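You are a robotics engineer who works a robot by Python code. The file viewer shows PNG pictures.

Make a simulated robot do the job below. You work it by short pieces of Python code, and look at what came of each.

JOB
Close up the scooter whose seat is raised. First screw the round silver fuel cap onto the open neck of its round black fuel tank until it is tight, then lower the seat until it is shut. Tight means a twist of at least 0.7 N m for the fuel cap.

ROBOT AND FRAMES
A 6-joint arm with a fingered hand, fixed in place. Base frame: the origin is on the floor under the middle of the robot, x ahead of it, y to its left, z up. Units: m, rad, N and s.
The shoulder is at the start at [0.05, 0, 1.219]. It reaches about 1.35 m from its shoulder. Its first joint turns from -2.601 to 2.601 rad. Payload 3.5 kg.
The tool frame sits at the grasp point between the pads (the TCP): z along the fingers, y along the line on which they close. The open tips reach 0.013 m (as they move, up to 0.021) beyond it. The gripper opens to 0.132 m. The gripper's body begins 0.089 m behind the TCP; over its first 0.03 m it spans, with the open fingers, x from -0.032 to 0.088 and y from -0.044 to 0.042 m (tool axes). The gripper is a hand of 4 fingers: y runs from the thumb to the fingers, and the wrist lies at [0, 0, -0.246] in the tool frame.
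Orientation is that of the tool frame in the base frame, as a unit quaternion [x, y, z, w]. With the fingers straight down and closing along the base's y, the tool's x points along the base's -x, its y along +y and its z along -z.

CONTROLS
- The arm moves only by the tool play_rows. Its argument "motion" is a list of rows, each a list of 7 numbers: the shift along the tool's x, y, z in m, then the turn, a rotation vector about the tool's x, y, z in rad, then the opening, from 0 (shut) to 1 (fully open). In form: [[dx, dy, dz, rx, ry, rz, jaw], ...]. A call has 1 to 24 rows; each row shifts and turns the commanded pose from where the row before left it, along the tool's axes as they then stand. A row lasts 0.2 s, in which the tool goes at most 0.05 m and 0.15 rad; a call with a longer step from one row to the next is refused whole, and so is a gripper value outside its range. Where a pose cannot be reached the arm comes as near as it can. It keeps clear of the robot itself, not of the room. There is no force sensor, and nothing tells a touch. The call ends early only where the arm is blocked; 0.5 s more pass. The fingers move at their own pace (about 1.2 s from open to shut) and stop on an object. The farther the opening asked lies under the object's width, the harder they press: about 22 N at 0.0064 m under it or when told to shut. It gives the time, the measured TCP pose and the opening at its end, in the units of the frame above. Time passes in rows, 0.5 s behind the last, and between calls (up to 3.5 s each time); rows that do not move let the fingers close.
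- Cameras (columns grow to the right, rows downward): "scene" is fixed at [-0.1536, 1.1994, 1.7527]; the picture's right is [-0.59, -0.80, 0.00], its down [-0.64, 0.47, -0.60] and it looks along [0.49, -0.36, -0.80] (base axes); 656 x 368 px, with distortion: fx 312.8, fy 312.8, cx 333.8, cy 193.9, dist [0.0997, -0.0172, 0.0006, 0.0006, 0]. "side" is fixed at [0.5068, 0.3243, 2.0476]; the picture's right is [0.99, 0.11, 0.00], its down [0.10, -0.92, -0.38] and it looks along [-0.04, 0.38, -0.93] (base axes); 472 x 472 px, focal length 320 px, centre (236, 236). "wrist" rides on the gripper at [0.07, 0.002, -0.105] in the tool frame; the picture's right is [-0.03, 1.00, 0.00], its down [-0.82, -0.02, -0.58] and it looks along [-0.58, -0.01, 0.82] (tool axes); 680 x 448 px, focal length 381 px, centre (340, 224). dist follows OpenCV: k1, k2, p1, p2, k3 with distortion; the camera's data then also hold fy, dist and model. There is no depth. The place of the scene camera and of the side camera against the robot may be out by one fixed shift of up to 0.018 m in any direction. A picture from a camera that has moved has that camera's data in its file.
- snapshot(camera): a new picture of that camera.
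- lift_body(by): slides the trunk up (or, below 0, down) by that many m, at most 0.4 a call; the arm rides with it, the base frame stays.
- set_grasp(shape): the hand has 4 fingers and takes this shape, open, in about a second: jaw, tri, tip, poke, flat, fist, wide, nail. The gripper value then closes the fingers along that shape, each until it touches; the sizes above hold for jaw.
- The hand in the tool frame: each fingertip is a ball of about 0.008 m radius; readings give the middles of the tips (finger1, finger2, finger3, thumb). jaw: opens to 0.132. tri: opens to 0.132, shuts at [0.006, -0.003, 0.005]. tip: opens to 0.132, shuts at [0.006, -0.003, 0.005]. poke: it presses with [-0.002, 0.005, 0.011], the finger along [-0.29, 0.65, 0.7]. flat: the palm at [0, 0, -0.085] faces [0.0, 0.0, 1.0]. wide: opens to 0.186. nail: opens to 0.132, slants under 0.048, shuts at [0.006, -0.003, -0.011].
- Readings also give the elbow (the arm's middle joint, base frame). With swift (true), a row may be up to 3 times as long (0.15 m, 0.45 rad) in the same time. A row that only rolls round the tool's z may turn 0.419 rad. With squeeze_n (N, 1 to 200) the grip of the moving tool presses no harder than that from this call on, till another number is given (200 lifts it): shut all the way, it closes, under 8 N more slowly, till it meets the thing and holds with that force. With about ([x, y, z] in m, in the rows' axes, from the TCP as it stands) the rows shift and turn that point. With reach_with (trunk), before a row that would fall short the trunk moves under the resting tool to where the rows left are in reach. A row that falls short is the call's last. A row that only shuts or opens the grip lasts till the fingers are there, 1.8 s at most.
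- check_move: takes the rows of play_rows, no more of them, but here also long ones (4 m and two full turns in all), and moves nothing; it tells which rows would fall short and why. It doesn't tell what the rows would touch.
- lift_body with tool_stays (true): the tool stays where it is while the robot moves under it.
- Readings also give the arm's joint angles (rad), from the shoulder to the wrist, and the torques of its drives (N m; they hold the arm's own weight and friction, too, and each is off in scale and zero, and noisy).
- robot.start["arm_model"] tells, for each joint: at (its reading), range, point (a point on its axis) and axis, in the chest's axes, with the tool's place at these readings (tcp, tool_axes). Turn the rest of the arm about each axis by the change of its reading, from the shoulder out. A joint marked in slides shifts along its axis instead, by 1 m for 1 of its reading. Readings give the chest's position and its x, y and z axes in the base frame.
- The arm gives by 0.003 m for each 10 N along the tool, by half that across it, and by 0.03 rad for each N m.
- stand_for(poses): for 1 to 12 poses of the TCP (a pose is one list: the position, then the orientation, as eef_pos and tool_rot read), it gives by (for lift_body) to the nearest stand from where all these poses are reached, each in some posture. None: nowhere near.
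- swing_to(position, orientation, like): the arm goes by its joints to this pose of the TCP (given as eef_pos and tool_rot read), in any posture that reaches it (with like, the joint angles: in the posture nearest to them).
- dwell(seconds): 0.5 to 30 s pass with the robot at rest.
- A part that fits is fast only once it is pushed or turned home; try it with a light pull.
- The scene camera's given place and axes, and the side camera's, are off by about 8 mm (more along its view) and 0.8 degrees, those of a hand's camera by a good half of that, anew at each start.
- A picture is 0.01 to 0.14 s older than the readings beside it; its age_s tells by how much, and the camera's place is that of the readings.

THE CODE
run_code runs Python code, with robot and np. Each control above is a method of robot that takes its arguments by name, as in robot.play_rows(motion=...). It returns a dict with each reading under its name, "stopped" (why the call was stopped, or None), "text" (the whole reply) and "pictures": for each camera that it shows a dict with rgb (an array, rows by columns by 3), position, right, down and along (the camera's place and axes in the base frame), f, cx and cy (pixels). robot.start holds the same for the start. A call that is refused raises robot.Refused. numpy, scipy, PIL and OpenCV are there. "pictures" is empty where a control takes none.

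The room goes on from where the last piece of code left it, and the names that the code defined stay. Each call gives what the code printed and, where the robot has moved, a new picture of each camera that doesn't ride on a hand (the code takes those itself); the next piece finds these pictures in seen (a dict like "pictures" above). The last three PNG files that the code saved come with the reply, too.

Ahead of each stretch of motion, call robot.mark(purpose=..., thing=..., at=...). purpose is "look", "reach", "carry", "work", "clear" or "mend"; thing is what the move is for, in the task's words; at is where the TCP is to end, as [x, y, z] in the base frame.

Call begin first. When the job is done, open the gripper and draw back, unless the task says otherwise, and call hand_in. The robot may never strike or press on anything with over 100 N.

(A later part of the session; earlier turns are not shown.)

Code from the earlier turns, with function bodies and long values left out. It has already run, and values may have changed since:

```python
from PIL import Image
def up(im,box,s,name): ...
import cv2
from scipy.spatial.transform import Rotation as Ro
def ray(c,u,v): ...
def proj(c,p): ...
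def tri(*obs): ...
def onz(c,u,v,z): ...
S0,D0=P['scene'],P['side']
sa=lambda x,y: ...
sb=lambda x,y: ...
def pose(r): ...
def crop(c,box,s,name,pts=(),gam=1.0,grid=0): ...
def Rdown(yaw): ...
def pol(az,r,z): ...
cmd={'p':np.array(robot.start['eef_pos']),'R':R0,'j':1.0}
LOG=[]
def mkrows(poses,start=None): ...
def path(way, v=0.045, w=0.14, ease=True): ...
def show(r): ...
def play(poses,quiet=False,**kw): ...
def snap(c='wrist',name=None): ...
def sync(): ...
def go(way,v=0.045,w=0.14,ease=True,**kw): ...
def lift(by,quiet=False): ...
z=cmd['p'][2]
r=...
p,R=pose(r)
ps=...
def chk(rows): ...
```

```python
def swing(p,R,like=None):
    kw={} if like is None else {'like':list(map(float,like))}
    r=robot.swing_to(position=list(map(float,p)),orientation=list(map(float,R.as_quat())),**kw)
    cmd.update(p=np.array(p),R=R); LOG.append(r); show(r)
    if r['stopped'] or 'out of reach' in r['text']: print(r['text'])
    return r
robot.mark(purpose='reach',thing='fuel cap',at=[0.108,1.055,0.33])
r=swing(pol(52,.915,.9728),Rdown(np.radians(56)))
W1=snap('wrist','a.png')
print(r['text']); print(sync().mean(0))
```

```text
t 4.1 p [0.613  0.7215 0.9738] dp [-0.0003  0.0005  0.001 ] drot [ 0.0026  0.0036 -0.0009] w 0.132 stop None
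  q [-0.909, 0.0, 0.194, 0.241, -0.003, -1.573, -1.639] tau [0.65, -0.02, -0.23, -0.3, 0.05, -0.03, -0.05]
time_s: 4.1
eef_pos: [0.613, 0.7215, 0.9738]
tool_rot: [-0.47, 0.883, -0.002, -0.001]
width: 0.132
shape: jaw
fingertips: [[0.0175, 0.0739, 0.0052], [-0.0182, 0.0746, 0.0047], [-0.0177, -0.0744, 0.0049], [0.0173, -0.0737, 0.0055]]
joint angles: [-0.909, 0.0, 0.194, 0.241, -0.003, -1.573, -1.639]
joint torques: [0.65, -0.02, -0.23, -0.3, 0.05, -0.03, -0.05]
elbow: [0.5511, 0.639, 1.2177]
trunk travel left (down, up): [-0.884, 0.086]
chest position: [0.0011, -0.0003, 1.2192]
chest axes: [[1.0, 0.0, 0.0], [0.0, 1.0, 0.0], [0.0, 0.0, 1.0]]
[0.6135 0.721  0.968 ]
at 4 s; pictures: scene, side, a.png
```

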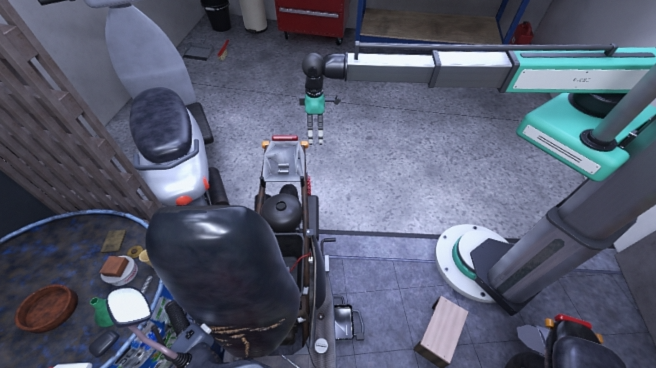

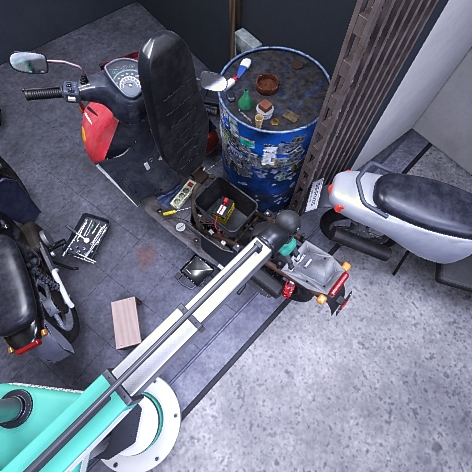

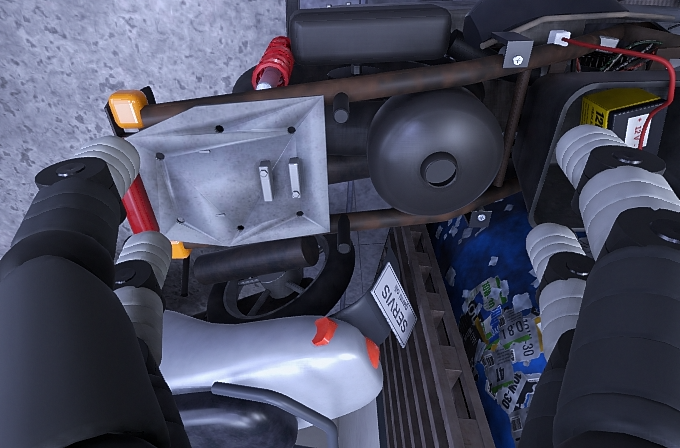

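```python
OBS=[(seen,LOG[-1])]
z=cmd['p'][2]
r=go([(pol(59,.915,z),Rdown(np.radians(56)),1),(pol(66,.915,z),Rdown(np.radians(56)),1)])
print(r['text'])
W2=snap('wrist','a.png')
```

```text
t 5.8 p [0.4234 0.8366 0.9721] dp [ 0.0012  0.0007 -0.0007] drot [-0.0009  0.0018  0.0009] w 0.132 stop None
  q [-1.152, 0.0, 0.195, 0.241, -0.002, -1.573, -1.395] tau [0.63, -0.01, -0.15, 0.04, 0.06, 0.0, -0.05]
time_s: 5.8
eef_pos: [0.4234, 0.8366, 0.9721]
tool_rot: [-0.469, 0.883, 0.0, -0.001]
width: 0.132
shape: jaw
fingertips: [[0.0175, 0.0739, 0.0052], [-0.0182, 0.0746, 0.0047], [-0.0177, -0.0744, 0.0049], [0.0173, -0.0737, 0.0055]]
joint angles: [-1.152, 0.0, 0.195, 0.241, -0.002, -1.573, -1.395]
joint torques: [0.63, -0.01, -0.15, 0.04, 0.06, 0.0, -0.05]
elbow: [0.3843, 0.7456, 1.2187]
joints allow a turn about the tool's z of: [0.0, 0.0]
trunk travel left (down, up): [-0.884, 0.086]
chest position: [0.001, -0.0003, 1.2192]
chest axes: [[1.0, 0.0001, 0.0001], [-0.0001, 1.0, 0.0], [-0.0001, 0.0, 1.0]]
at 6 s; pictures: scene, side, a.png
```

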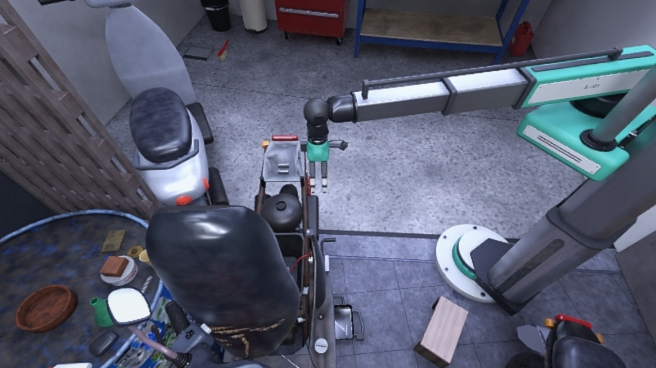

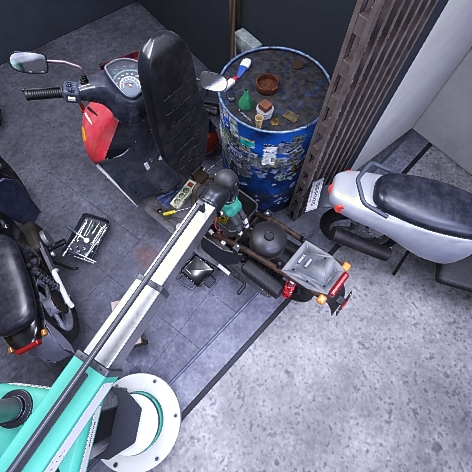

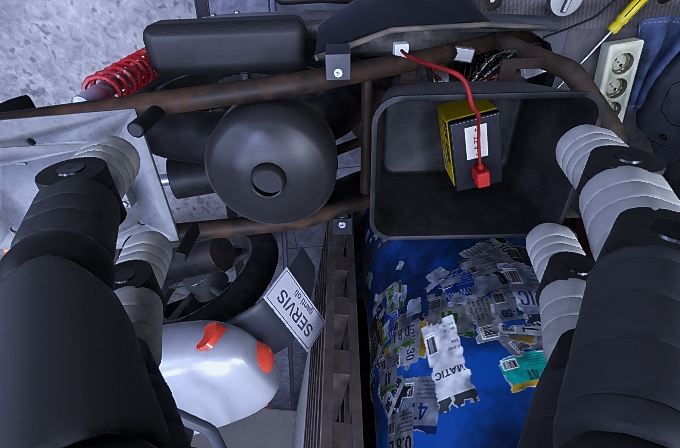

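```python
OBS.append((seen,LOG[-1]))
def window():
    ok=[round(dz,4) for dz in np.arange(-.006,.0061,.0005) if 'every row' in chk([[0,0,dz,0,0,0,cmd['j']]])]
    return (ok[0],ok[-1]) if ok else None
print(window(), sync().mean(0))
A=crop(W1,(400,130,480,210),9,'a.png',gam=.6,grid=10)
B=crop(W2,(228,140,308,220),9,'a.png',gam=.6,grid=10)
W=Image.new('RGB',(1440,720));W.paste(A,(0,0));W.paste(B,(720,0));W.save('a.png')
print(tri((W1,440,170),(W2,268,180)))
print('bolt',tri((W1,518,61),(W2,338,73)),'bolt R',tri((W1,481,217),(W2,342,225)),'conn',tri((W1,560,38),(W2,401,49)))
for w in (W1,W2): 
    p,R=pose(w['r']); print(R.inv().apply(w['position']-p),R.inv().apply(w['along']),R.inv().apply(w['right']))
```

```text
(np.float64(-0.0045), np.float64(0.001)) [0.422  0.8357 0.968 ]
(array([0.6   , 0.9218, 0.6364]), [0.0003, 0.0003])
bolt (array([0.456 , 0.8783, 0.5733]), [0.0001, 0.0001]) bolt R (array([0.5889, 1.0743, 0.5711]), [0.0009, 0.0009]) conn (array([0.3757, 0.9213, 0.4834]), [0.0, 0.0])
Traceback (most recent call last):
  File "code11", line 13, in <module>
    p,R=pose(w['r']); print(R.inv().apply(w['position']-p),R.inv().apply(w['along']),R.inv().apply(w['right']))
        ~~~~^^^^^^^^
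  File "code3", line 3, in pose
    def pose(r): return np.array(r['eef_pos']),Ro.from_quat(r['tool_rot'])
                                 ~^^^^^^^^^^^
KeyError: 'eef_pos'
at 6 s; pictures: scene, side, a.png
```

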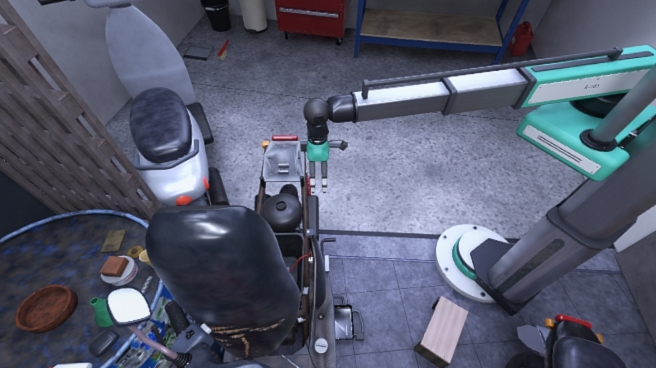

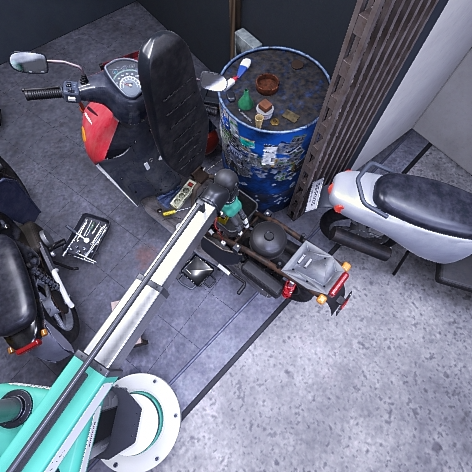

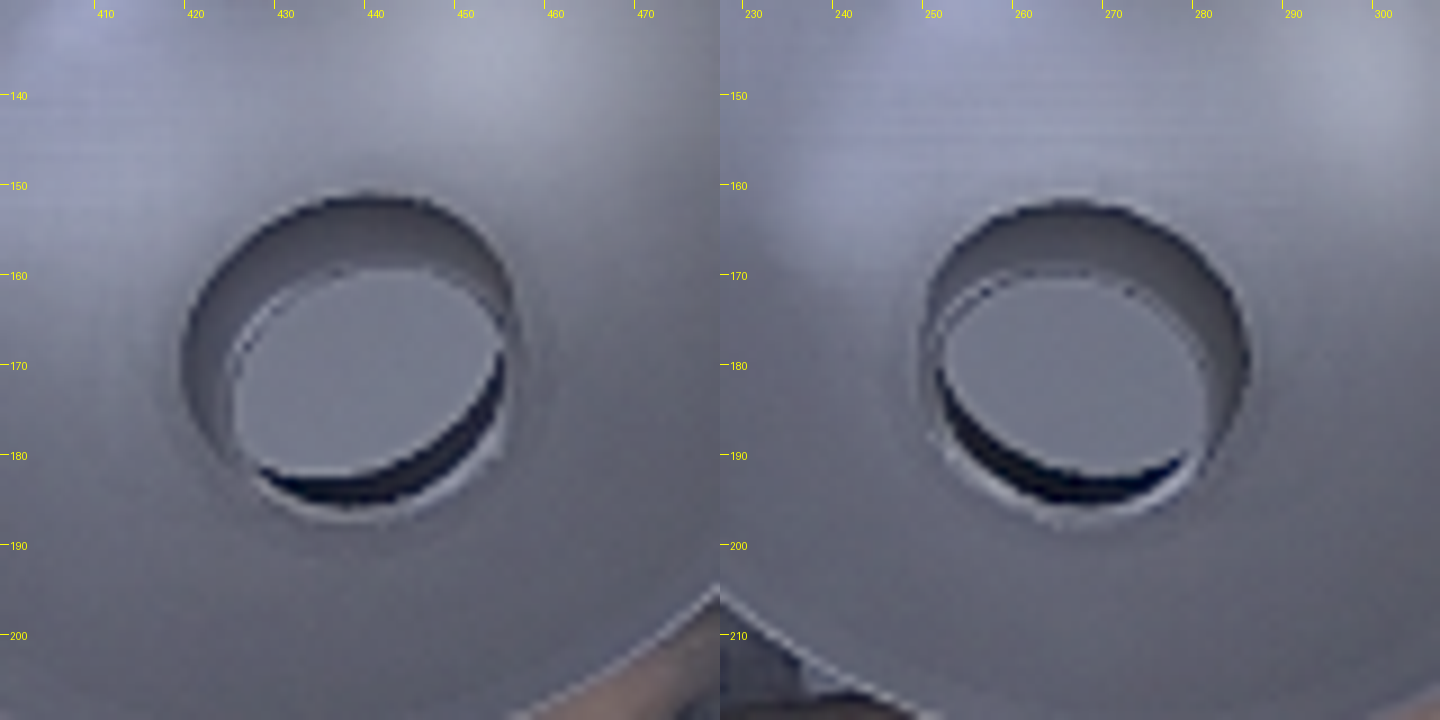

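```python
W1['r']=OBS[0][1]; W2['r']=OBS[1][1]
def snap(c='wrist',name=None):
    r=robot.snapshot(camera=c); v=r['pictures'][c]; v['r']=LOG[-1]; v['cmd']=dict(cmd)
    if name: Image.fromarray(v['rgb']).save(name)
    return v
for w in (W1,W2): 
    p,R=pose(w['r']); print(R.inv().apply(w['position']-p),R.inv().apply(w['along']),R.inv().apply(w['right']))
robot.mark(purpose='reach',thing='fuel cap',at=[0.105,1.055,0.31])
r=swing(pol(85,.915,.9728),Rdown(np.radians(56)))
W3=snap('wrist','a.png'); print(window(), sync().mean(0))
```

```text
[ 0.0703  0.0009 -0.1032] [-0.5787 -0.0152  0.8153] [-0.0254  0.9997  0.0005]
[ 0.0686  0.0037 -0.1065] [-0.5767 -0.0181  0.8167] [-0.0258  0.9997  0.004 ]
t 7.7 p [0.1284 0.9102 0.9731] dp [-0.0013 -0.0013  0.0003] drot [-0.0009  0.0018  0.0009] w 0.132 stop None
  q [-1.484, 0.0, 0.197, 0.237, 0.0, -1.573, -1.063] tau [0.45, -0.01, -0.12, -0.19, 0.08, -0.01, -0.06]
(np.float64(-0.0025), np.float64(0.003)) [0.1295 0.9115 0.968 ]
at 8 s; pictures: scene, side, a.png
```

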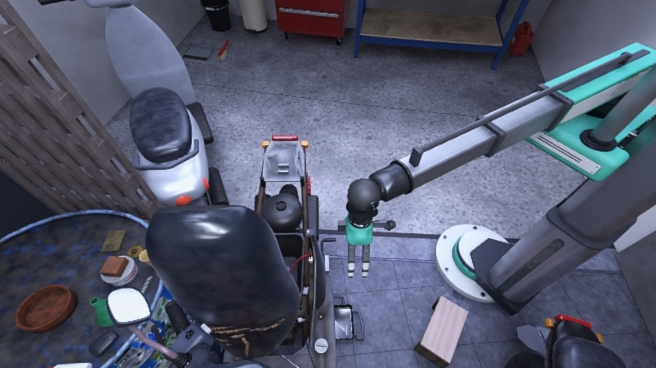

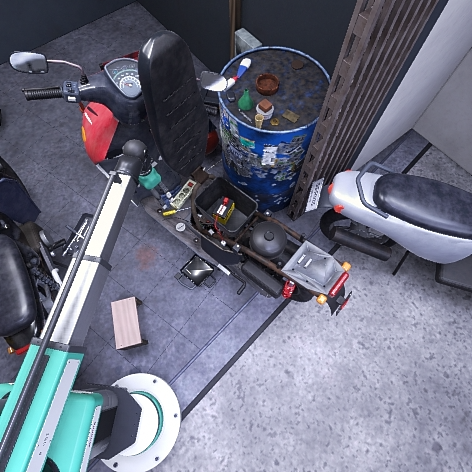

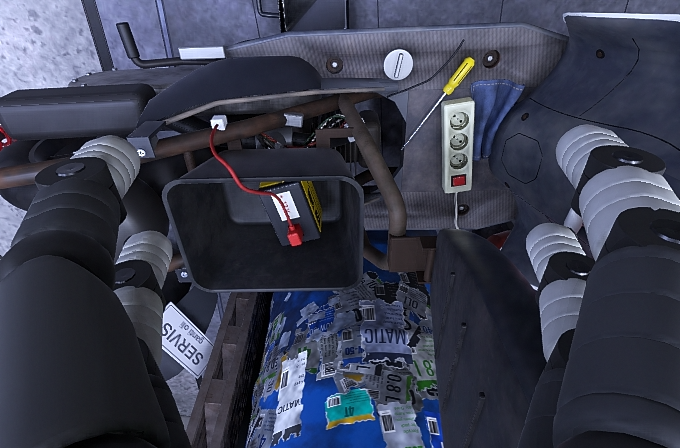

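```python
OBS.append((seen,LOG[-1]))
crop(W3,(300,20,520,140),6,'a.png',gam=.7,grid=10)
crop(W3,(340,190,600,448),4,'b.png',gam=.45,grid=20)
crop(W2,(500,0,680,130),6,'c.png',gam=.7,grid=10)
print(tri((W3,399,65),(W2,565,1)))
print('bolt',tri((W1,518,61),(W2,338,73),(W3,142,153)),'conn',tri((W1,560,38),(W2,401,49),(W3,219,123)),'boltR',tri((W1,481,217),(W2,342,225),(W3,184,274)))
```

```text
(array([0.0982, 1.0627, 0.301 ]), [0.0014, 0.0014])
bolt (array([0.4559, 0.8786, 0.5724]), [0.0002, 0.0002, 0.0001]) conn (array([0.3758, 0.9211, 0.4842]), [0.0001, 0.0002, 0.0001]) boltR (array([0.5886, 1.0732, 0.5721]), [0.0006, 0.0013, 0.0007])
at 8 s; pictures: a.png, b.png, c.png
```

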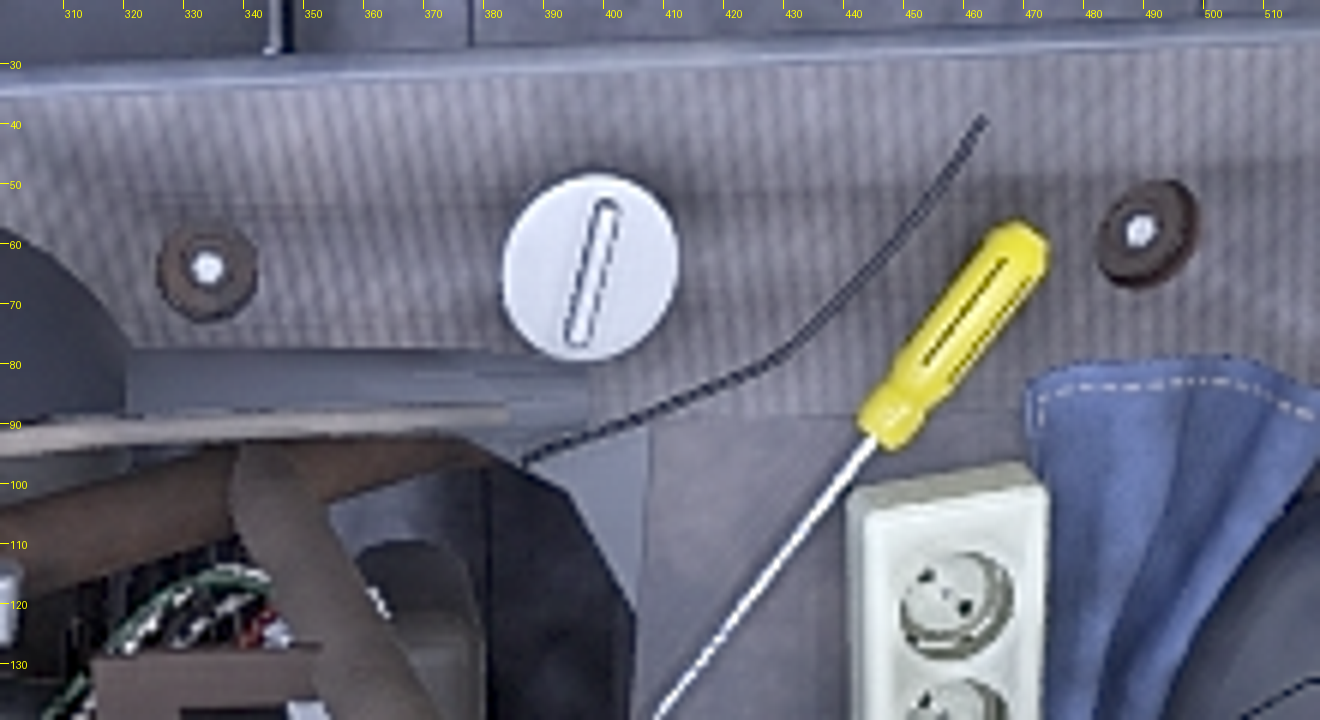

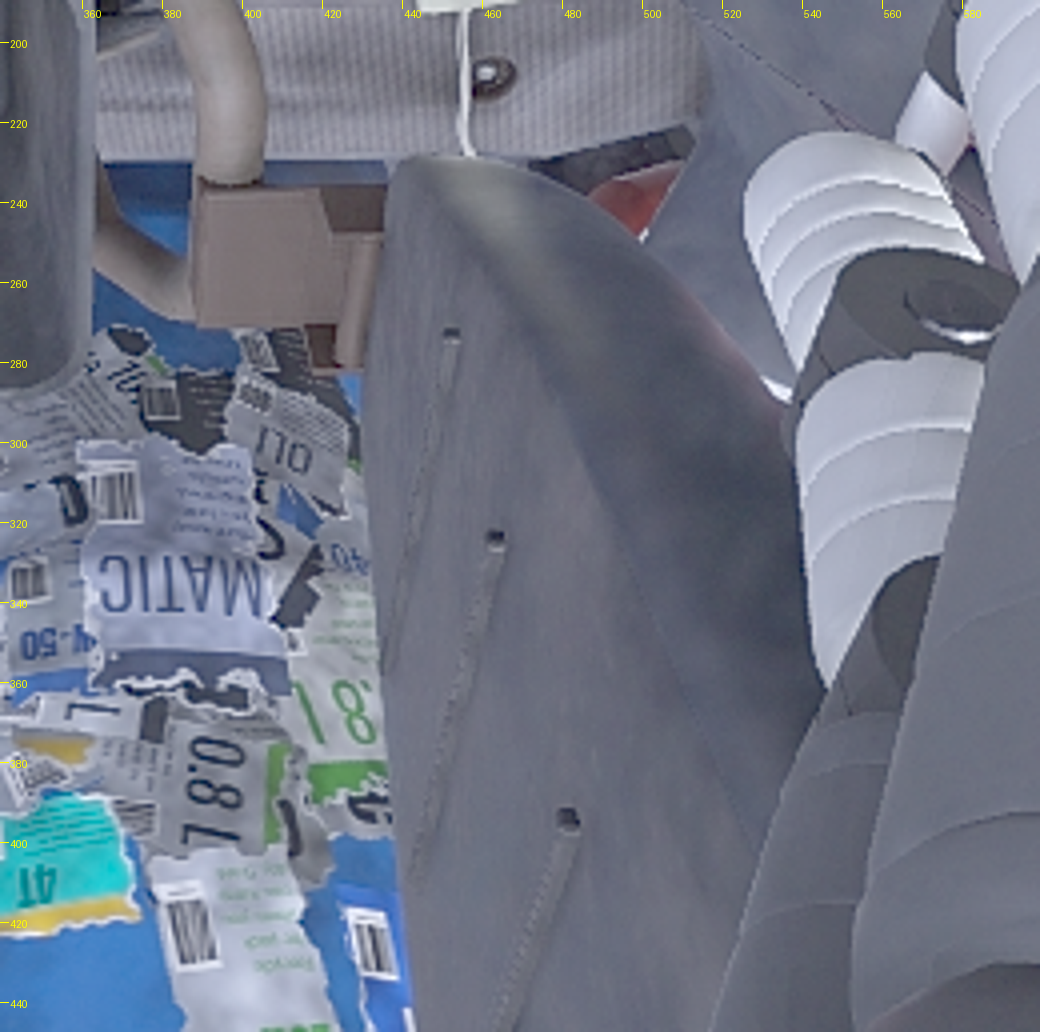

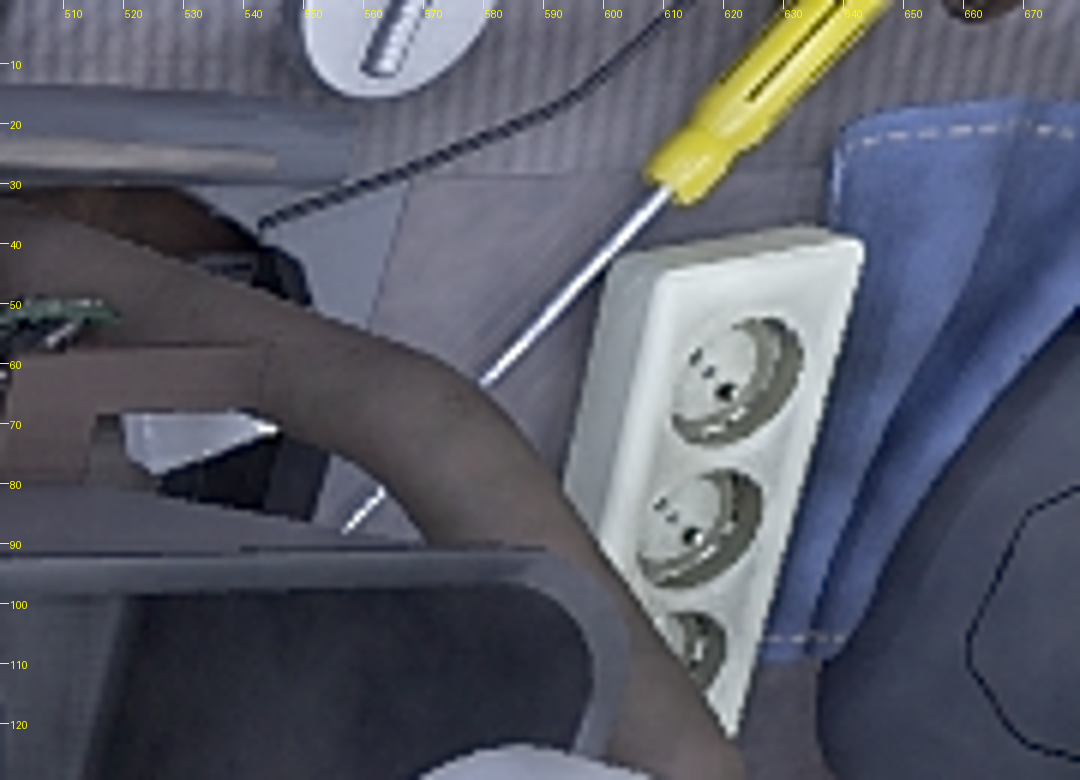

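```python
print('ridge end',tri((W3,395.5,76.5),(W2,562,11)))
print('panel top end',tri((W3,384,88),(W2,545,26)))
print('panel corner',tri((W3,397.5,78.5),(W2,558,18)))
print('screwdriver neck',tri((W3,444.5,92.5),(W2,610.5,30.5)))
print('screwdriver tip',tri((W3,402.5,148),(W2,557,88)))
print('rag',tri((W3,471,83),(W2,639,21)))
print('other scooter tail',tri((S0,573,320),(D0,25,347)))
print('stool',tri((S0,440,297),(D0,139,344)),tri((S0,468,310),(D0,117,350)))
for z in (.62,.65,.68): print('hinge',onz(W3,430,248,z),onz(W3,426,280,z))
print('hinge plate', tri((W3,388.5,235),(D0,199,183)),tri((W3,388.5,271),(D0,208.5,174.5)))
print('rib1',tri((W3,452,273),(D0,180,169)),'rib2',tri((W3,463,324),(D0,178.5,161)),'rib3',tri((W3,481,394),(D0,176.5,152)))
```

```text
ridge end (array([0.1136, 1.0705, 0.3182]), [0.0003, 0.0003])
panel top end (array([0.1434, 1.0785, 0.3119]), [0.0002, 0.0002])
panel corner (array([0.1136, 1.0854, 0.2925]), [0.0016, 0.0016])
screwdriver neck (array([0.0506, 1.1538, 0.3145]), [0.0003, 0.0003])
screwdriver tip (array([0.1717, 1.1856, 0.3507]), [0.0053, 0.0053])
rag (array([-0.0009,  1.1732,  0.3014]), [0.0003, 0.0003])
other scooter tail (array([-0.3855,  0.3143,  0.5834]), [0.0243, 0.0243])
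stool (array([-0.0379,  0.3987,  0.1146]), [0.0261, 0.0261]) (array([-0.1557,  0.3481,  0.1291]), [0.0188, 0.0188])
hinge [0.1904 1.2347 0.62  ] [0.2273 1.2909 0.62  ]
hinge [0.1837 1.2098 0.65  ] [0.2182 1.2624 0.65  ]
hinge [0.1771 1.185  0.68  ] [0.2091 1.2338 0.68  ]
hinge plate (array([0.2238, 1.1658, 0.6382]), [0.0018, 0.0018]) (array([0.2629, 1.2288, 0.6308]), [0.0004, 0.0004])
rib1 (array([0.1518, 1.1484, 0.7784]), [0.0011, 0.0011]) rib2 (array([0.1569, 1.1455, 0.8461]), [0.0012, 0.0012]) rib3 (array([0.1601, 1.1439, 0.9137]), [0.0013, 0.0013])
at 8 s; pictures: none, as the robot has not moved
```

```python
robot.mark(purpose='reach',thing='fuel cap',at=[0.10,1.058,0.31])
r=lift(-0.4); print(r['text'])
W4=snap('wrist','a.png'); print(window(), sync().mean(0))
```

```text
t 12.6 p [0.1288 0.9113 0.5723] dp [-0.0009 -0.0002 -0.0005] drot [-0.0009  0.0018  0.0009] w 0.132 stop None
  q [-1.484, 0.0, 0.197, 0.239, 0.0, -1.573, -1.063] tau [0.01, -0.02, -0.19, -0.25, 0.01, -0.04, 0.0]
time_s: 12.6
eef_pos: [0.1288, 0.9113, 0.5723]
tool_rot: [-0.469, 0.883, 0.0, -0.001]
width: 0.132
shape: jaw
fingertips: [[0.0175, 0.0739, 0.0052], [-0.0182, 0.0746, 0.0047], [-0.0177, -0.0744, 0.0049], [0.0173, -0.0737, 0.0055]]
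joint angles: [-1.484, 0.0, 0.197, 0.239, 0.0, -1.573, -1.063]
joint torques: [0.01, -0.02, -0.19, -0.25, 0.01, -0.04, 0.0]
elbow: [0.1187, 0.813, 0.8172]
trunk travel left (down, up): [-0.484, 0.486]
chest position: [0.0009, 0.0004, 0.8192]
chest axes: [[1.0, 0.0, 0.0], [0.0, 1.0, -0.0001], [0.0, 0.0001, 1.0]]
(np.float64(-0.0025), np.float64(0.003)) [0.1295 0.9115 0.568 ]
at 13 s; pictures: scene, side, a.png
```

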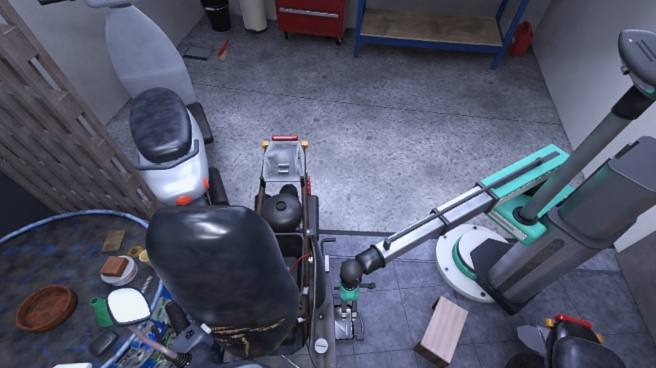

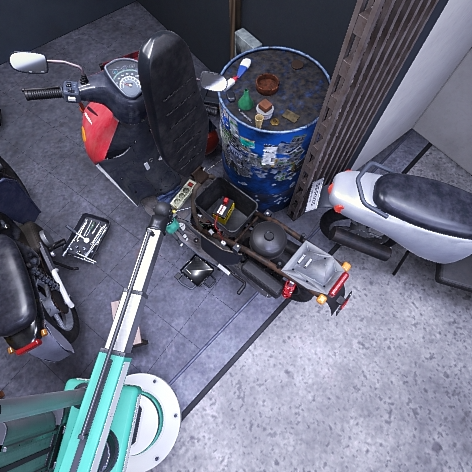

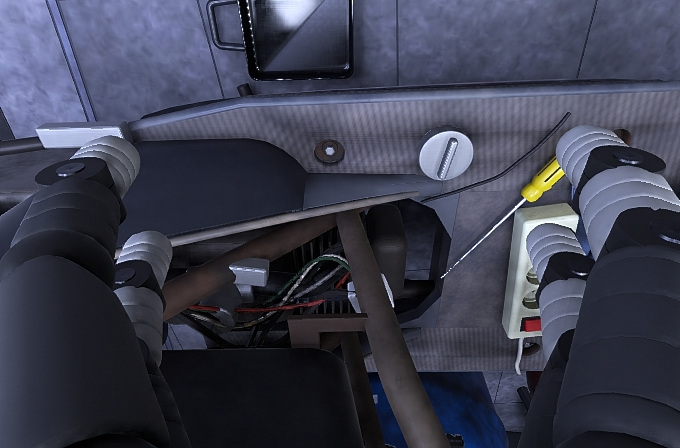

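```python
OBS.append((seen,LOG[-1]))
crop(W4,(400,115,500,210),11,'a.png',gam=.9,grid=10)
crop(W4,(130,100,500,300),4,'b.png',gam=.5,grid=20)
print('cap',tri((W3,398,64),(W4,446,155)))
print('ridge end',tri((W3,395.5,76.5),(W2,562,11),(W4,441,178)))
print('bolt',tri((W3,334,64),(W4,330,152)))
print('screwdriver neck',tri((W3,444.5,92.5),(W2,610.5,30.5),(W4,525,200)))
```

```text
cap (array([0.0978, 1.0552, 0.3141]), [0.0005, 0.0005])
ridge end (array([0.1137, 1.0702, 0.3215]), [0.0003, 0.0014, 0.0015])
bolt (array([0.1985, 0.9884, 0.2972]), [0.001, 0.001])
screwdriver neck (array([0.0508, 1.1534, 0.316 ]), [0.0001, 0.0007, 0.0006])
at 13 s; pictures: a.png, b.png
```

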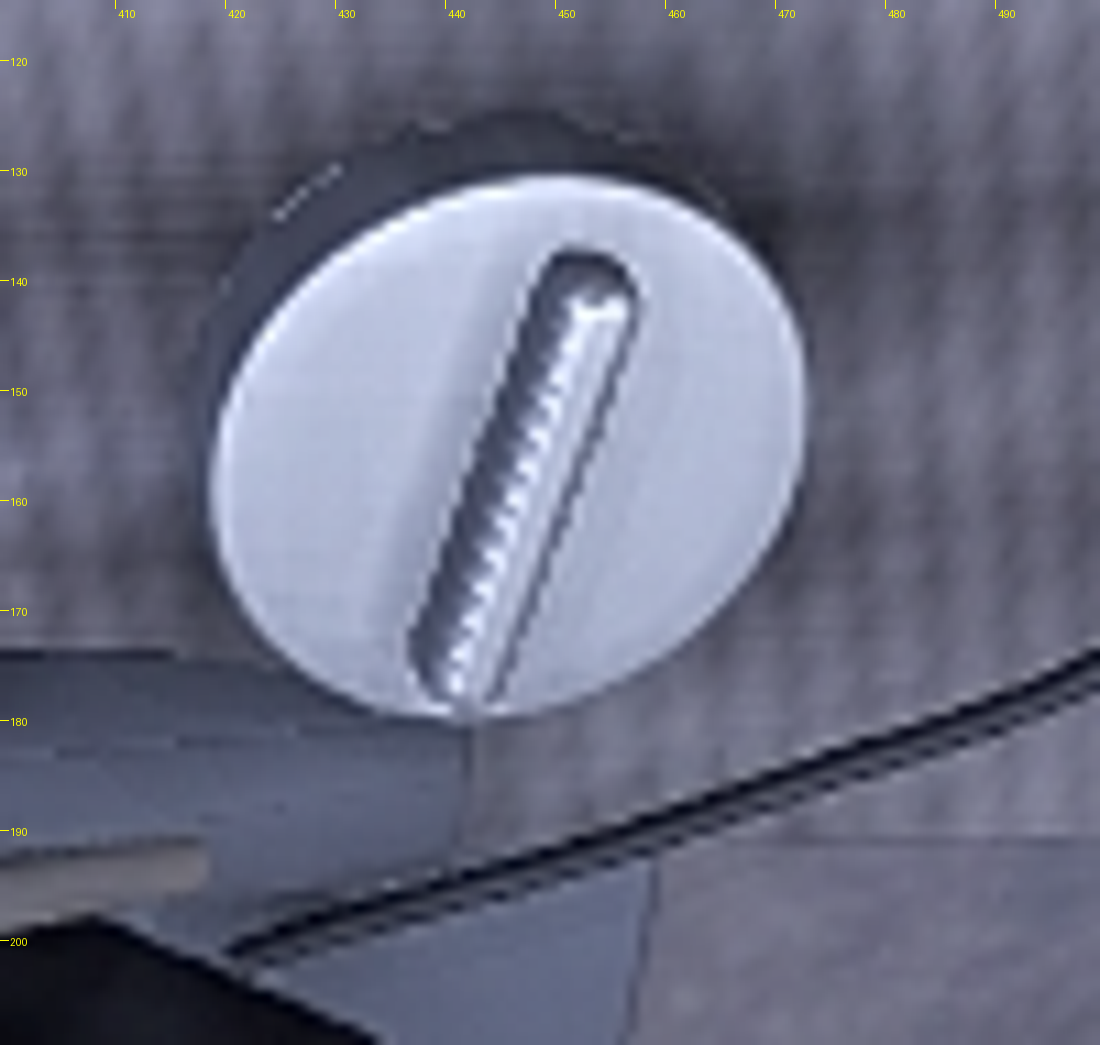

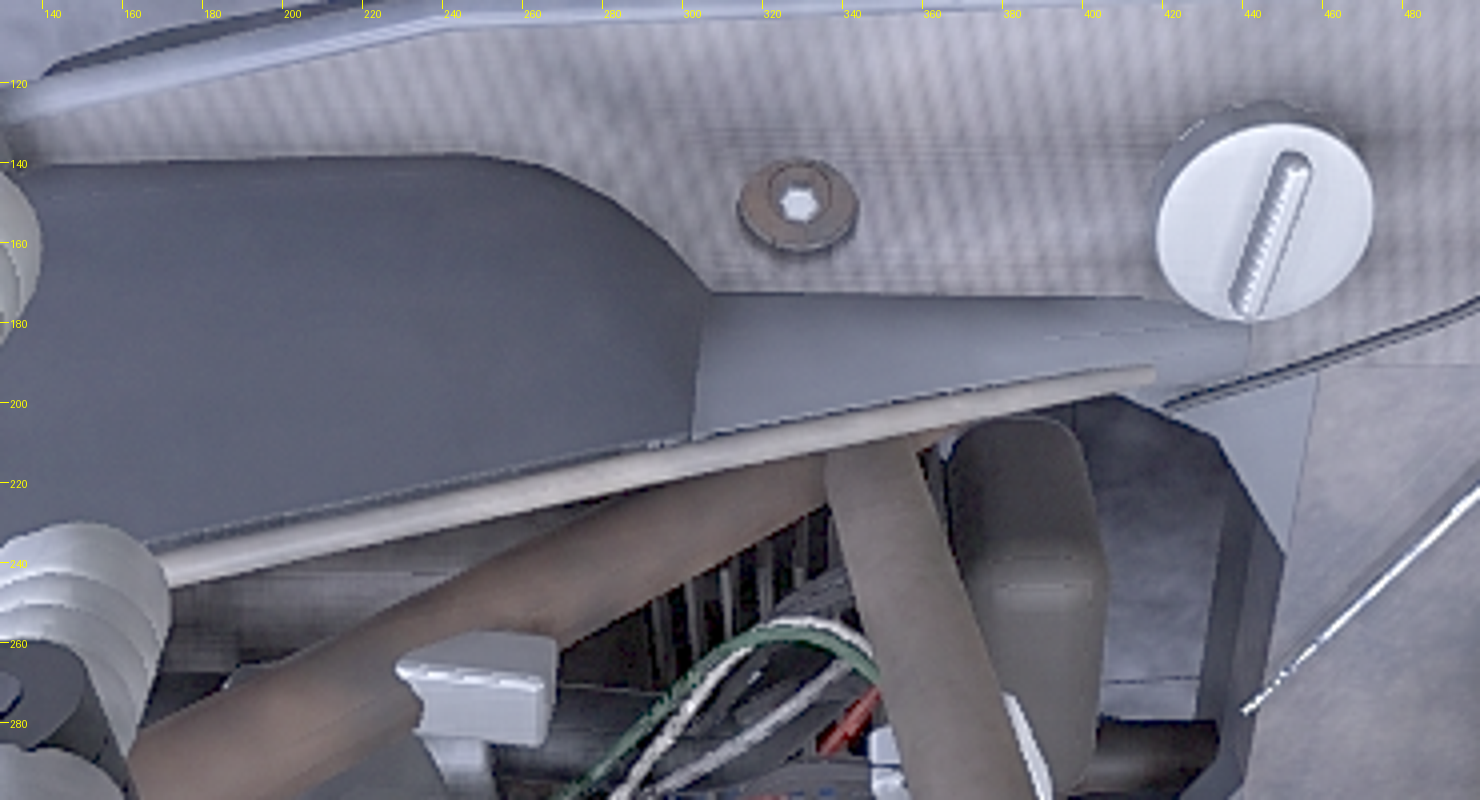

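```python
from scipy.optimize import least_squares
w0=robot.start['pictures']['wrist']; w0['r']=robot.start
def camtool(w):
    p,R=pose(w['r']); return R.inv().apply(w['position']-p), R.inv()*Ro.from_matrix(np.array([w['right'],w['down'],w['along']]).T)
for w in (w0,W1,W2,W3,W4):
    t,Q=camtool(w); print(t,Q.as_rotvec(),w['position'])
tc=np.mean([camtool(w)[0] for w in (w0,W1,W2,W3,W4)],0); Qc=Ro.concatenate([camtool(w)[1] for w in (w0,W1,W2,W3,W4)]).mean()
print(tc,Qc.as_matrix().T)
def mkcam(p,R,tc,Qc,rgb=None):
    M=(R*Qc).as_matrix(); return dict(position=p+R.apply(tc),right=M[:,0],down=M[:,1],along=M[:,2],f=380.7,cx=340.,cy=224.,rgb=rgb)
c=mkcam(np.zeros(3),Ro.identity(),tc,Qc,w0['rgb'])
def sph(c,ctr,r,n=40):
    d=ctr-c['position'];L=np.linalg.norm(d);d=d/L;a=np.cross(d,[.3,.5,.8]);a/=np.linalg.norm(a);b=np.cross(d,a)
    return [ctr-d*r*r/L+r*np.sqrt(1-r*r/L/L)*(a*np.cos(t)+b*np.sin(t)) for t in np.linspace(0,2*np.pi,n)]
pts=[q for t in robot.start['fingertips'] for q in sph(c,np.array(t),.008)]
A=crop(c,(60,120,190,290),5,'a.png',pts,grid=10);B=crop(c,(510,110,640,280),5,'a.png',pts,grid=10)
W=Image.new('RGB',(1300,850));W.paste(A,(0,0));W.paste(B,(650,0));W.save('a.png')
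```

```text
[ 0.0686  0.0014 -0.105 ] [-0.4798 -0.4893  1.5408] [0.8741 0.2035 1.0774]
[ 0.0703  0.0009 -0.1032] [-0.4785 -0.4917  1.5404] [0.573  0.6641 1.0773]
[ 0.0686  0.0037 -0.1065] [-0.4739 -0.4925  1.5401] [0.3821 0.7819 1.0787]
[ 0.0676  0.0023 -0.1041] [-0.4757 -0.4925  1.5398] [0.0888 0.8556 1.0773]
[ 0.0694  0.0017 -0.1037] [-0.4769 -0.4908  1.5403] [0.0887 0.8549 0.6761]
[ 0.0689  0.002  -0.1045] [[-0.0253  0.9997  0.0014]
 [-0.8158 -0.0199 -0.578 ]
 [-0.5778 -0.0158  0.8161]]
at 13 s; pictures: a.png
```

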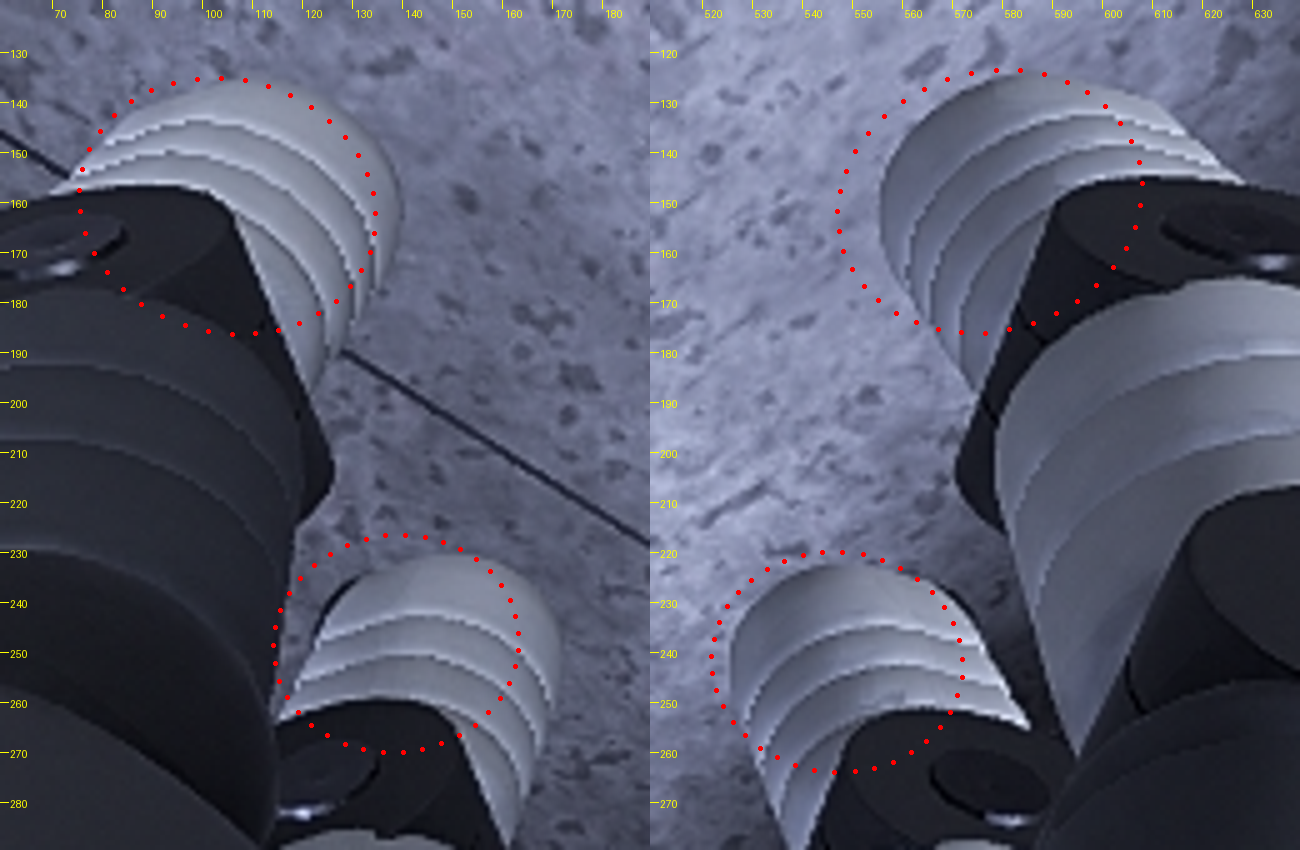

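```python
def handmask(im):
    m=np.full(im.shape[:2],255,np.uint8)
    cv2.fillPoly(m,[np.array([(0,240),(25,160),(75,130),(145,125),(148,220),(180,230),(180,360),(205,448),(0,448)]),np.array([(680,150),(600,115),(548,125),(550,215),(518,225),(528,350),(505,448),(680,448)])],0); return m
sift=cv2.SIFT_create(4000,contrastThreshold=0.015)
def feats(w,mask=None):
    g=cv2.cvtColor((255*(w['rgb']/255.)**.7).astype(np.uint8),cv2.COLOR_RGB2GRAY); g=cv2.resize(g,None,fx=2,fy=2,interpolation=cv2.INTER_CUBIC)
    m=cv2.resize(handmask(w['rgb']) if mask is None else mask,None,fx=2,fy=2,interpolation=cv2.INTER_NEAREST)
    k,d=sift.detectAndCompute(g,m); return (np.array([x.pt for x in k])-.25+.5)/2-.5,d
def match(a,b,Fa,Fb,tol=.004):
    ms=cv2.BFMatcher().knnMatch(Fa[1],Fb[1],k=2); out=[]
    for m,n in ms:
        if m.distance<.75*n.distance:
            ua,ub=Fa[0][m.queryIdx],Fb[0][m.trainIdx]; p,e=tri((a,*ua),(b,*ub))
            if max(e)<tol and -0.05<p[2]<1.4 and (p-a['position'])@a['along']>.05: out.append((ua,ub,p))
    return out
V=[W1,W2,W3,W4]; F=[feats(w) for w in V]; M={}
for i in range(4):
    for j in range(i+1,4):
        M[i,j]=match(V[i],V[j],F[i],F[j]); print(i,j,len(M[i,j]))
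# silhouette points of the tips (pixel index coordinates)
def cp(x,y,off): return (off[0]+x/5-.5,off[1]+y/5-.5)
sil={3:[cp(x,y,(60,120)) for x,y in [(250,80),(310,88),(365,130),(395,185),(400,225),(190,85)]],
     2:[cp(x,y,(60,120)) for x,y in [(430,553),(480,557),(530,592),(556,640),(558,675),(380,566)]],
     0:[cp(x-650,y,(510,110)) for x,y in [(880,210),(888,160),(925,110),(980,82),(1040,73),(1100,82)]],
     1:[cp(x-650,y,(510,110)) for x,y in [(728,690),(735,640),(765,595),(815,568),(865,562),(915,572)]]}
tips0=np.array(robot.start['fingertips'])
def rays(c,U):
    U=np.array(U,float); d=((U[:,0]+.5-c['cx'])/c['f'])[:,None]*c['right']+((U[:,1]+.5-c['cy'])/c['f'])[:,None]*c['down']+c['along']; return d/np.linalg.norm(d,axis=1)[:,None]
def cams(x,V):
    t=tc+x[:3];Q=Qc*Ro.from_rotvec(x[3:6]); out=[]
    for i,w in enumerate(V):
        Rw=Ro.from_matrix(np.array([w['right'],w['down'],w['along']]).T)*Qc.inv(); pw=w['position']-Rw.apply(tc)
        p,R=pose(w['r']); p=(p+pw)/2; R=Ro.concatenate([R,Rw]).mean()
        e=x[7+6*i:13+6*i]; out.append(mkcam(p+e[:3],Ro.from_rotvec(e[3:])*R,t,Q,w['rgb']))
    return out,t,Q
def resid(x,V,M):
    C,t,Q=cams(x,V); res=[x[:3]/.003,x[3:6]/.008,[x[6]/.0005]]
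    for i in range(len(V)): e=x[7+6*i:13+6*i]; res+= [e[:3]/.0007,e[3:]/.0015]
    for (i,j),m in M.items():
        if len(m)<4: continue
        a=rays(C[i],[k[0] for k in m]);b=rays(C[j],[k[1] for k in m]);B=C[j]['position']-C[i]['position']
        n=np.cross(B,a);n/=np.linalg.norm(n,axis=1)[:,None]; e=(n*b).sum(1)*380/.6; res.append(np.sign(e)*np.sqrt(2*np.log1p(e*e/2)))
    c=mkcam(np.zeros(3),Ro.identity(),t,Q)
    for k,U in sil.items():
        d=rays(c,U); res.append((np.linalg.norm(np.cross(d,tips0[k]-t),axis=1)-.008-x[6])/.0005)
    return np.concatenate(res)
s=least_squares(resid,np.zeros(7+24),args=(V,M),x_scale=.001); print(s.x[:7],s.x[7:].reshape(-1,6),s.cost,len(s.fun)); print(s.fun[-24:]*.5)
print(np.sqrt(np.diag(np.linalg.inv(s.jac.T@s.jac)))[:7])
C,tc2,Qc2=cams(s.x,V)
```

```text
0 1 102
0 2 6
0 3 1
1 2 121
1 3 8
2 3 22
[ 0.0008 -0.0022  0.0013 -0.0004 -0.0001  0.0004  0.0006] [[-0.0001 -0.0002 -0.0002  0.0002 -0.0005 -0.0003]
 [ 0.     -0.0001  0.0003 -0.0002  0.0004  0.0011]
 [ 0.0002  0.0003 -0.0001  0.0005 -0.0003  0.0005]
 [-0.0002 -0.      0.     -0.0007  0.     -0.0008]] 78.00782233701864 314
[ 0.3711  0.6603  0.1686 -0.3723 -0.6808  0.4559 -0.7018 -0.1439  0.0909
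  0.4544  0.6143 -1.1    -0.7587 -0.0832  0.3882  0.344   0.2091  0.1259
  0.4866  0.3316  0.2568  0.0095 -0.2058 -0.3454]
[0.0004 0.0004 0.0006 0.0028 0.0022 0.0014 0.0003]
at 13 s; pictures: none, as the robot has not moved
```

```python
def cal(w):
    Rw=Ro.from_matrix(np.array([w['right'],w['down'],w['along']]).T)*Qc.inv(); pw=w['position']-Rw.apply(tc)
    p,R=pose(w['r']); p=(p+pw)/2; R=Ro.concatenate([R,Rw]).mean()
    c=mkcam(p,R,tc2,Qc2,w['rgb']); c.update(cx=339.5,cy=223.5,p=p,R=R); return c
C1,C2,C3,C4=[dict(c,cx=339.5,cy=223.5) for c in C]
def circ(ctr,r,n=48,nrm=(0,0,1)):
    nrm=np.array(nrm,float);nrm/=np.linalg.norm(nrm);a=np.cross([0,1,0],nrm);a/=np.linalg.norm(a);b=np.cross(nrm,a)
    return [np.array(ctr)+r*(a*np.cos(t)+b*np.sin(t)) for t in np.linspace(0,2*np.pi,n,endpoint=False)]
def blobedge(c,u,v,rad,thr):
    g=cv2.cvtColor(c['rgb'],cv2.COLOR_RGB2GRAY).astype(float); from scipy.ndimage import map_coordinates as mc
    out=[]
    for a in np.linspace(0,2*np.pi,60,endpoint=False):
        rr=np.arange(rad*.6,rad*1.4,.1); val=mc(g,[v+rr*np.sin(a),u+rr*np.cos(a)],order=1); gr=np.convolve(np.gradient(val),np.ones(7),'same')
        idx=np.where(val>thr)[0]
        if len(idx)==0: continue
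        k0=idx[-1]; lo=max(k0-12,0); k=lo+np.argmin(gr[lo:k0+12]); out.append((u+rr[k]*np.cos(a),v+rr[k]*np.sin(a)))
    return out
def fitcirc(obs,x0,tilt=False):
    def f(x):
        n=np.array([x[4],x[5],1.]) if tilt else np.array([0,0,1.]); res=[]
        for c,U in obs:
            for u,v in U:
                o,d=ray(c,u,v); q=o+d*((x[:3]-o)@n)/(d@n); res.append((np.linalg.norm(q-x[:3])-x[3])*1000)
        return res
    s=least_squares(f,np.array(list(x0)+([0,0] if tilt else [])),loss='soft_l1',f_scale=.4,x_scale=.001); return s.x,np.std(s.fun)
obs=[(C3,blobedge(C3,398,64,15,170)),(C4,blobedge(C4,446,155,26,150))]
print(fitcirc(obs,[.098,1.055,.314,.028]),fitcirc(obs,[.098,1.055,.314,.028],True))
capx=fitcirc(obs,[.098,1.055,.314,.028])[0]
crop(C4,(400,115,500,210),10,'a.png',circ(capx[:3],capx[3])+circ(capx[:3]-[0,0,.014],capx[3]),gam=.6)
n1=[(400+x/9-.5,130+y/9-.5) for x,y in [(258,470),(300,497),(350,507),(410,497),(465,460),(497,410),(503,350)]]
n2=[(228+(x-720)/9-.5,140+y/9-.5) for x,y in [(938,360),(945,410),(985,462),(1040,497),(1095,507),(1150,490),(1186,453)]]
n1+=[(400+x/9-.5,130+y/9-.5) for x,y in [(236,380),(270,320),(340,274),(420,270),(480,300)]]
n2+=[(228+(x-720)/9-.5,140+y/9-.5) for x,y in [(947,322),(985,292),(1060,276),(1130,292),(1190,350)]]
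nx=fitcirc([(C1,n1),(C2,n2)],[.6,.92,.64,.02]); print('neck inner',nx); nx=nx[0]
pts=circ(nx[:3],nx[3],24)+circ(nx[:3]-[0,0,.017],nx[3]+.003,24)
A=crop(C1,(400,130,480,210),9,'b.png',pts,gam=.6,grid=10);B=crop(C2,(228,140,308,220),9,'b.png',pts,gam=.6,grid=10)
W=Image.new('RGB',(1440,720));W.paste(A,(0,0));W.paste(B,(720,0));W.save('b.png')
Lf=np.array([-.563,-.826,0]);Fw=np.array([-.826,.563,0])
def rel(p): d=p-capx[:3]; return np.array([d@Fw,d@Lf,p[2]])
for n,o in dict(paneltop=[(C3,384,88),(C2,545,26),(C4,418,192.5)],panelcorner=[(C3,397.5,78.5),(C4,442,180)],panelkink=[(C3,320,78),(C4,307,172)],panelkinktop=[(C3,320,89),(C4,302,209)],cableend=[(C3,387,96),(C4,420,201),(C2,543,37)],cable2=[(C3,463,39),(C4,570,113)],hdl=[(C3,444.5,92.5),(C2,610.5,30.5),(C4,525,200)]).items(): p,e=tri(*o); print(n,rel(p),e)
```

```text
(array([0.0997, 1.056 , 0.312 , 0.0277]), np.float64(0.6317535986055167)) (array([ 0.0997,  1.056 ,  0.312 ,  0.0277,  0.0147, -0.0036]), np.float64(0.6175664967254488))
neck inner (array([0.6019, 0.9207, 0.6432, 0.019 ]), np.float64(0.3224938696269803))
paneltop [-0.0242 -0.0434  0.3113] [0.0, 0.0001, 0.0001]
panelcorner [-0.0005 -0.0249  0.3168] [0.0009, 0.0009]
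panelkink [-0.1492 -0.0286  0.2854] [0.0013, 0.0013]
panelkinktop [-0.147  -0.0274  0.3654] [0.0, 0.0]
cableend [-0.0165 -0.0636  0.2972] [0.0007, 0.0011, 0.0005]
cable2 [0.118  0.0406 0.3056] [0.0001, 0.0001]
hdl [ 0.0943 -0.0531  0.3152] [0.0005, 0.0007, 0.0003]
at 13 s; pictures: a.png, b.png
```

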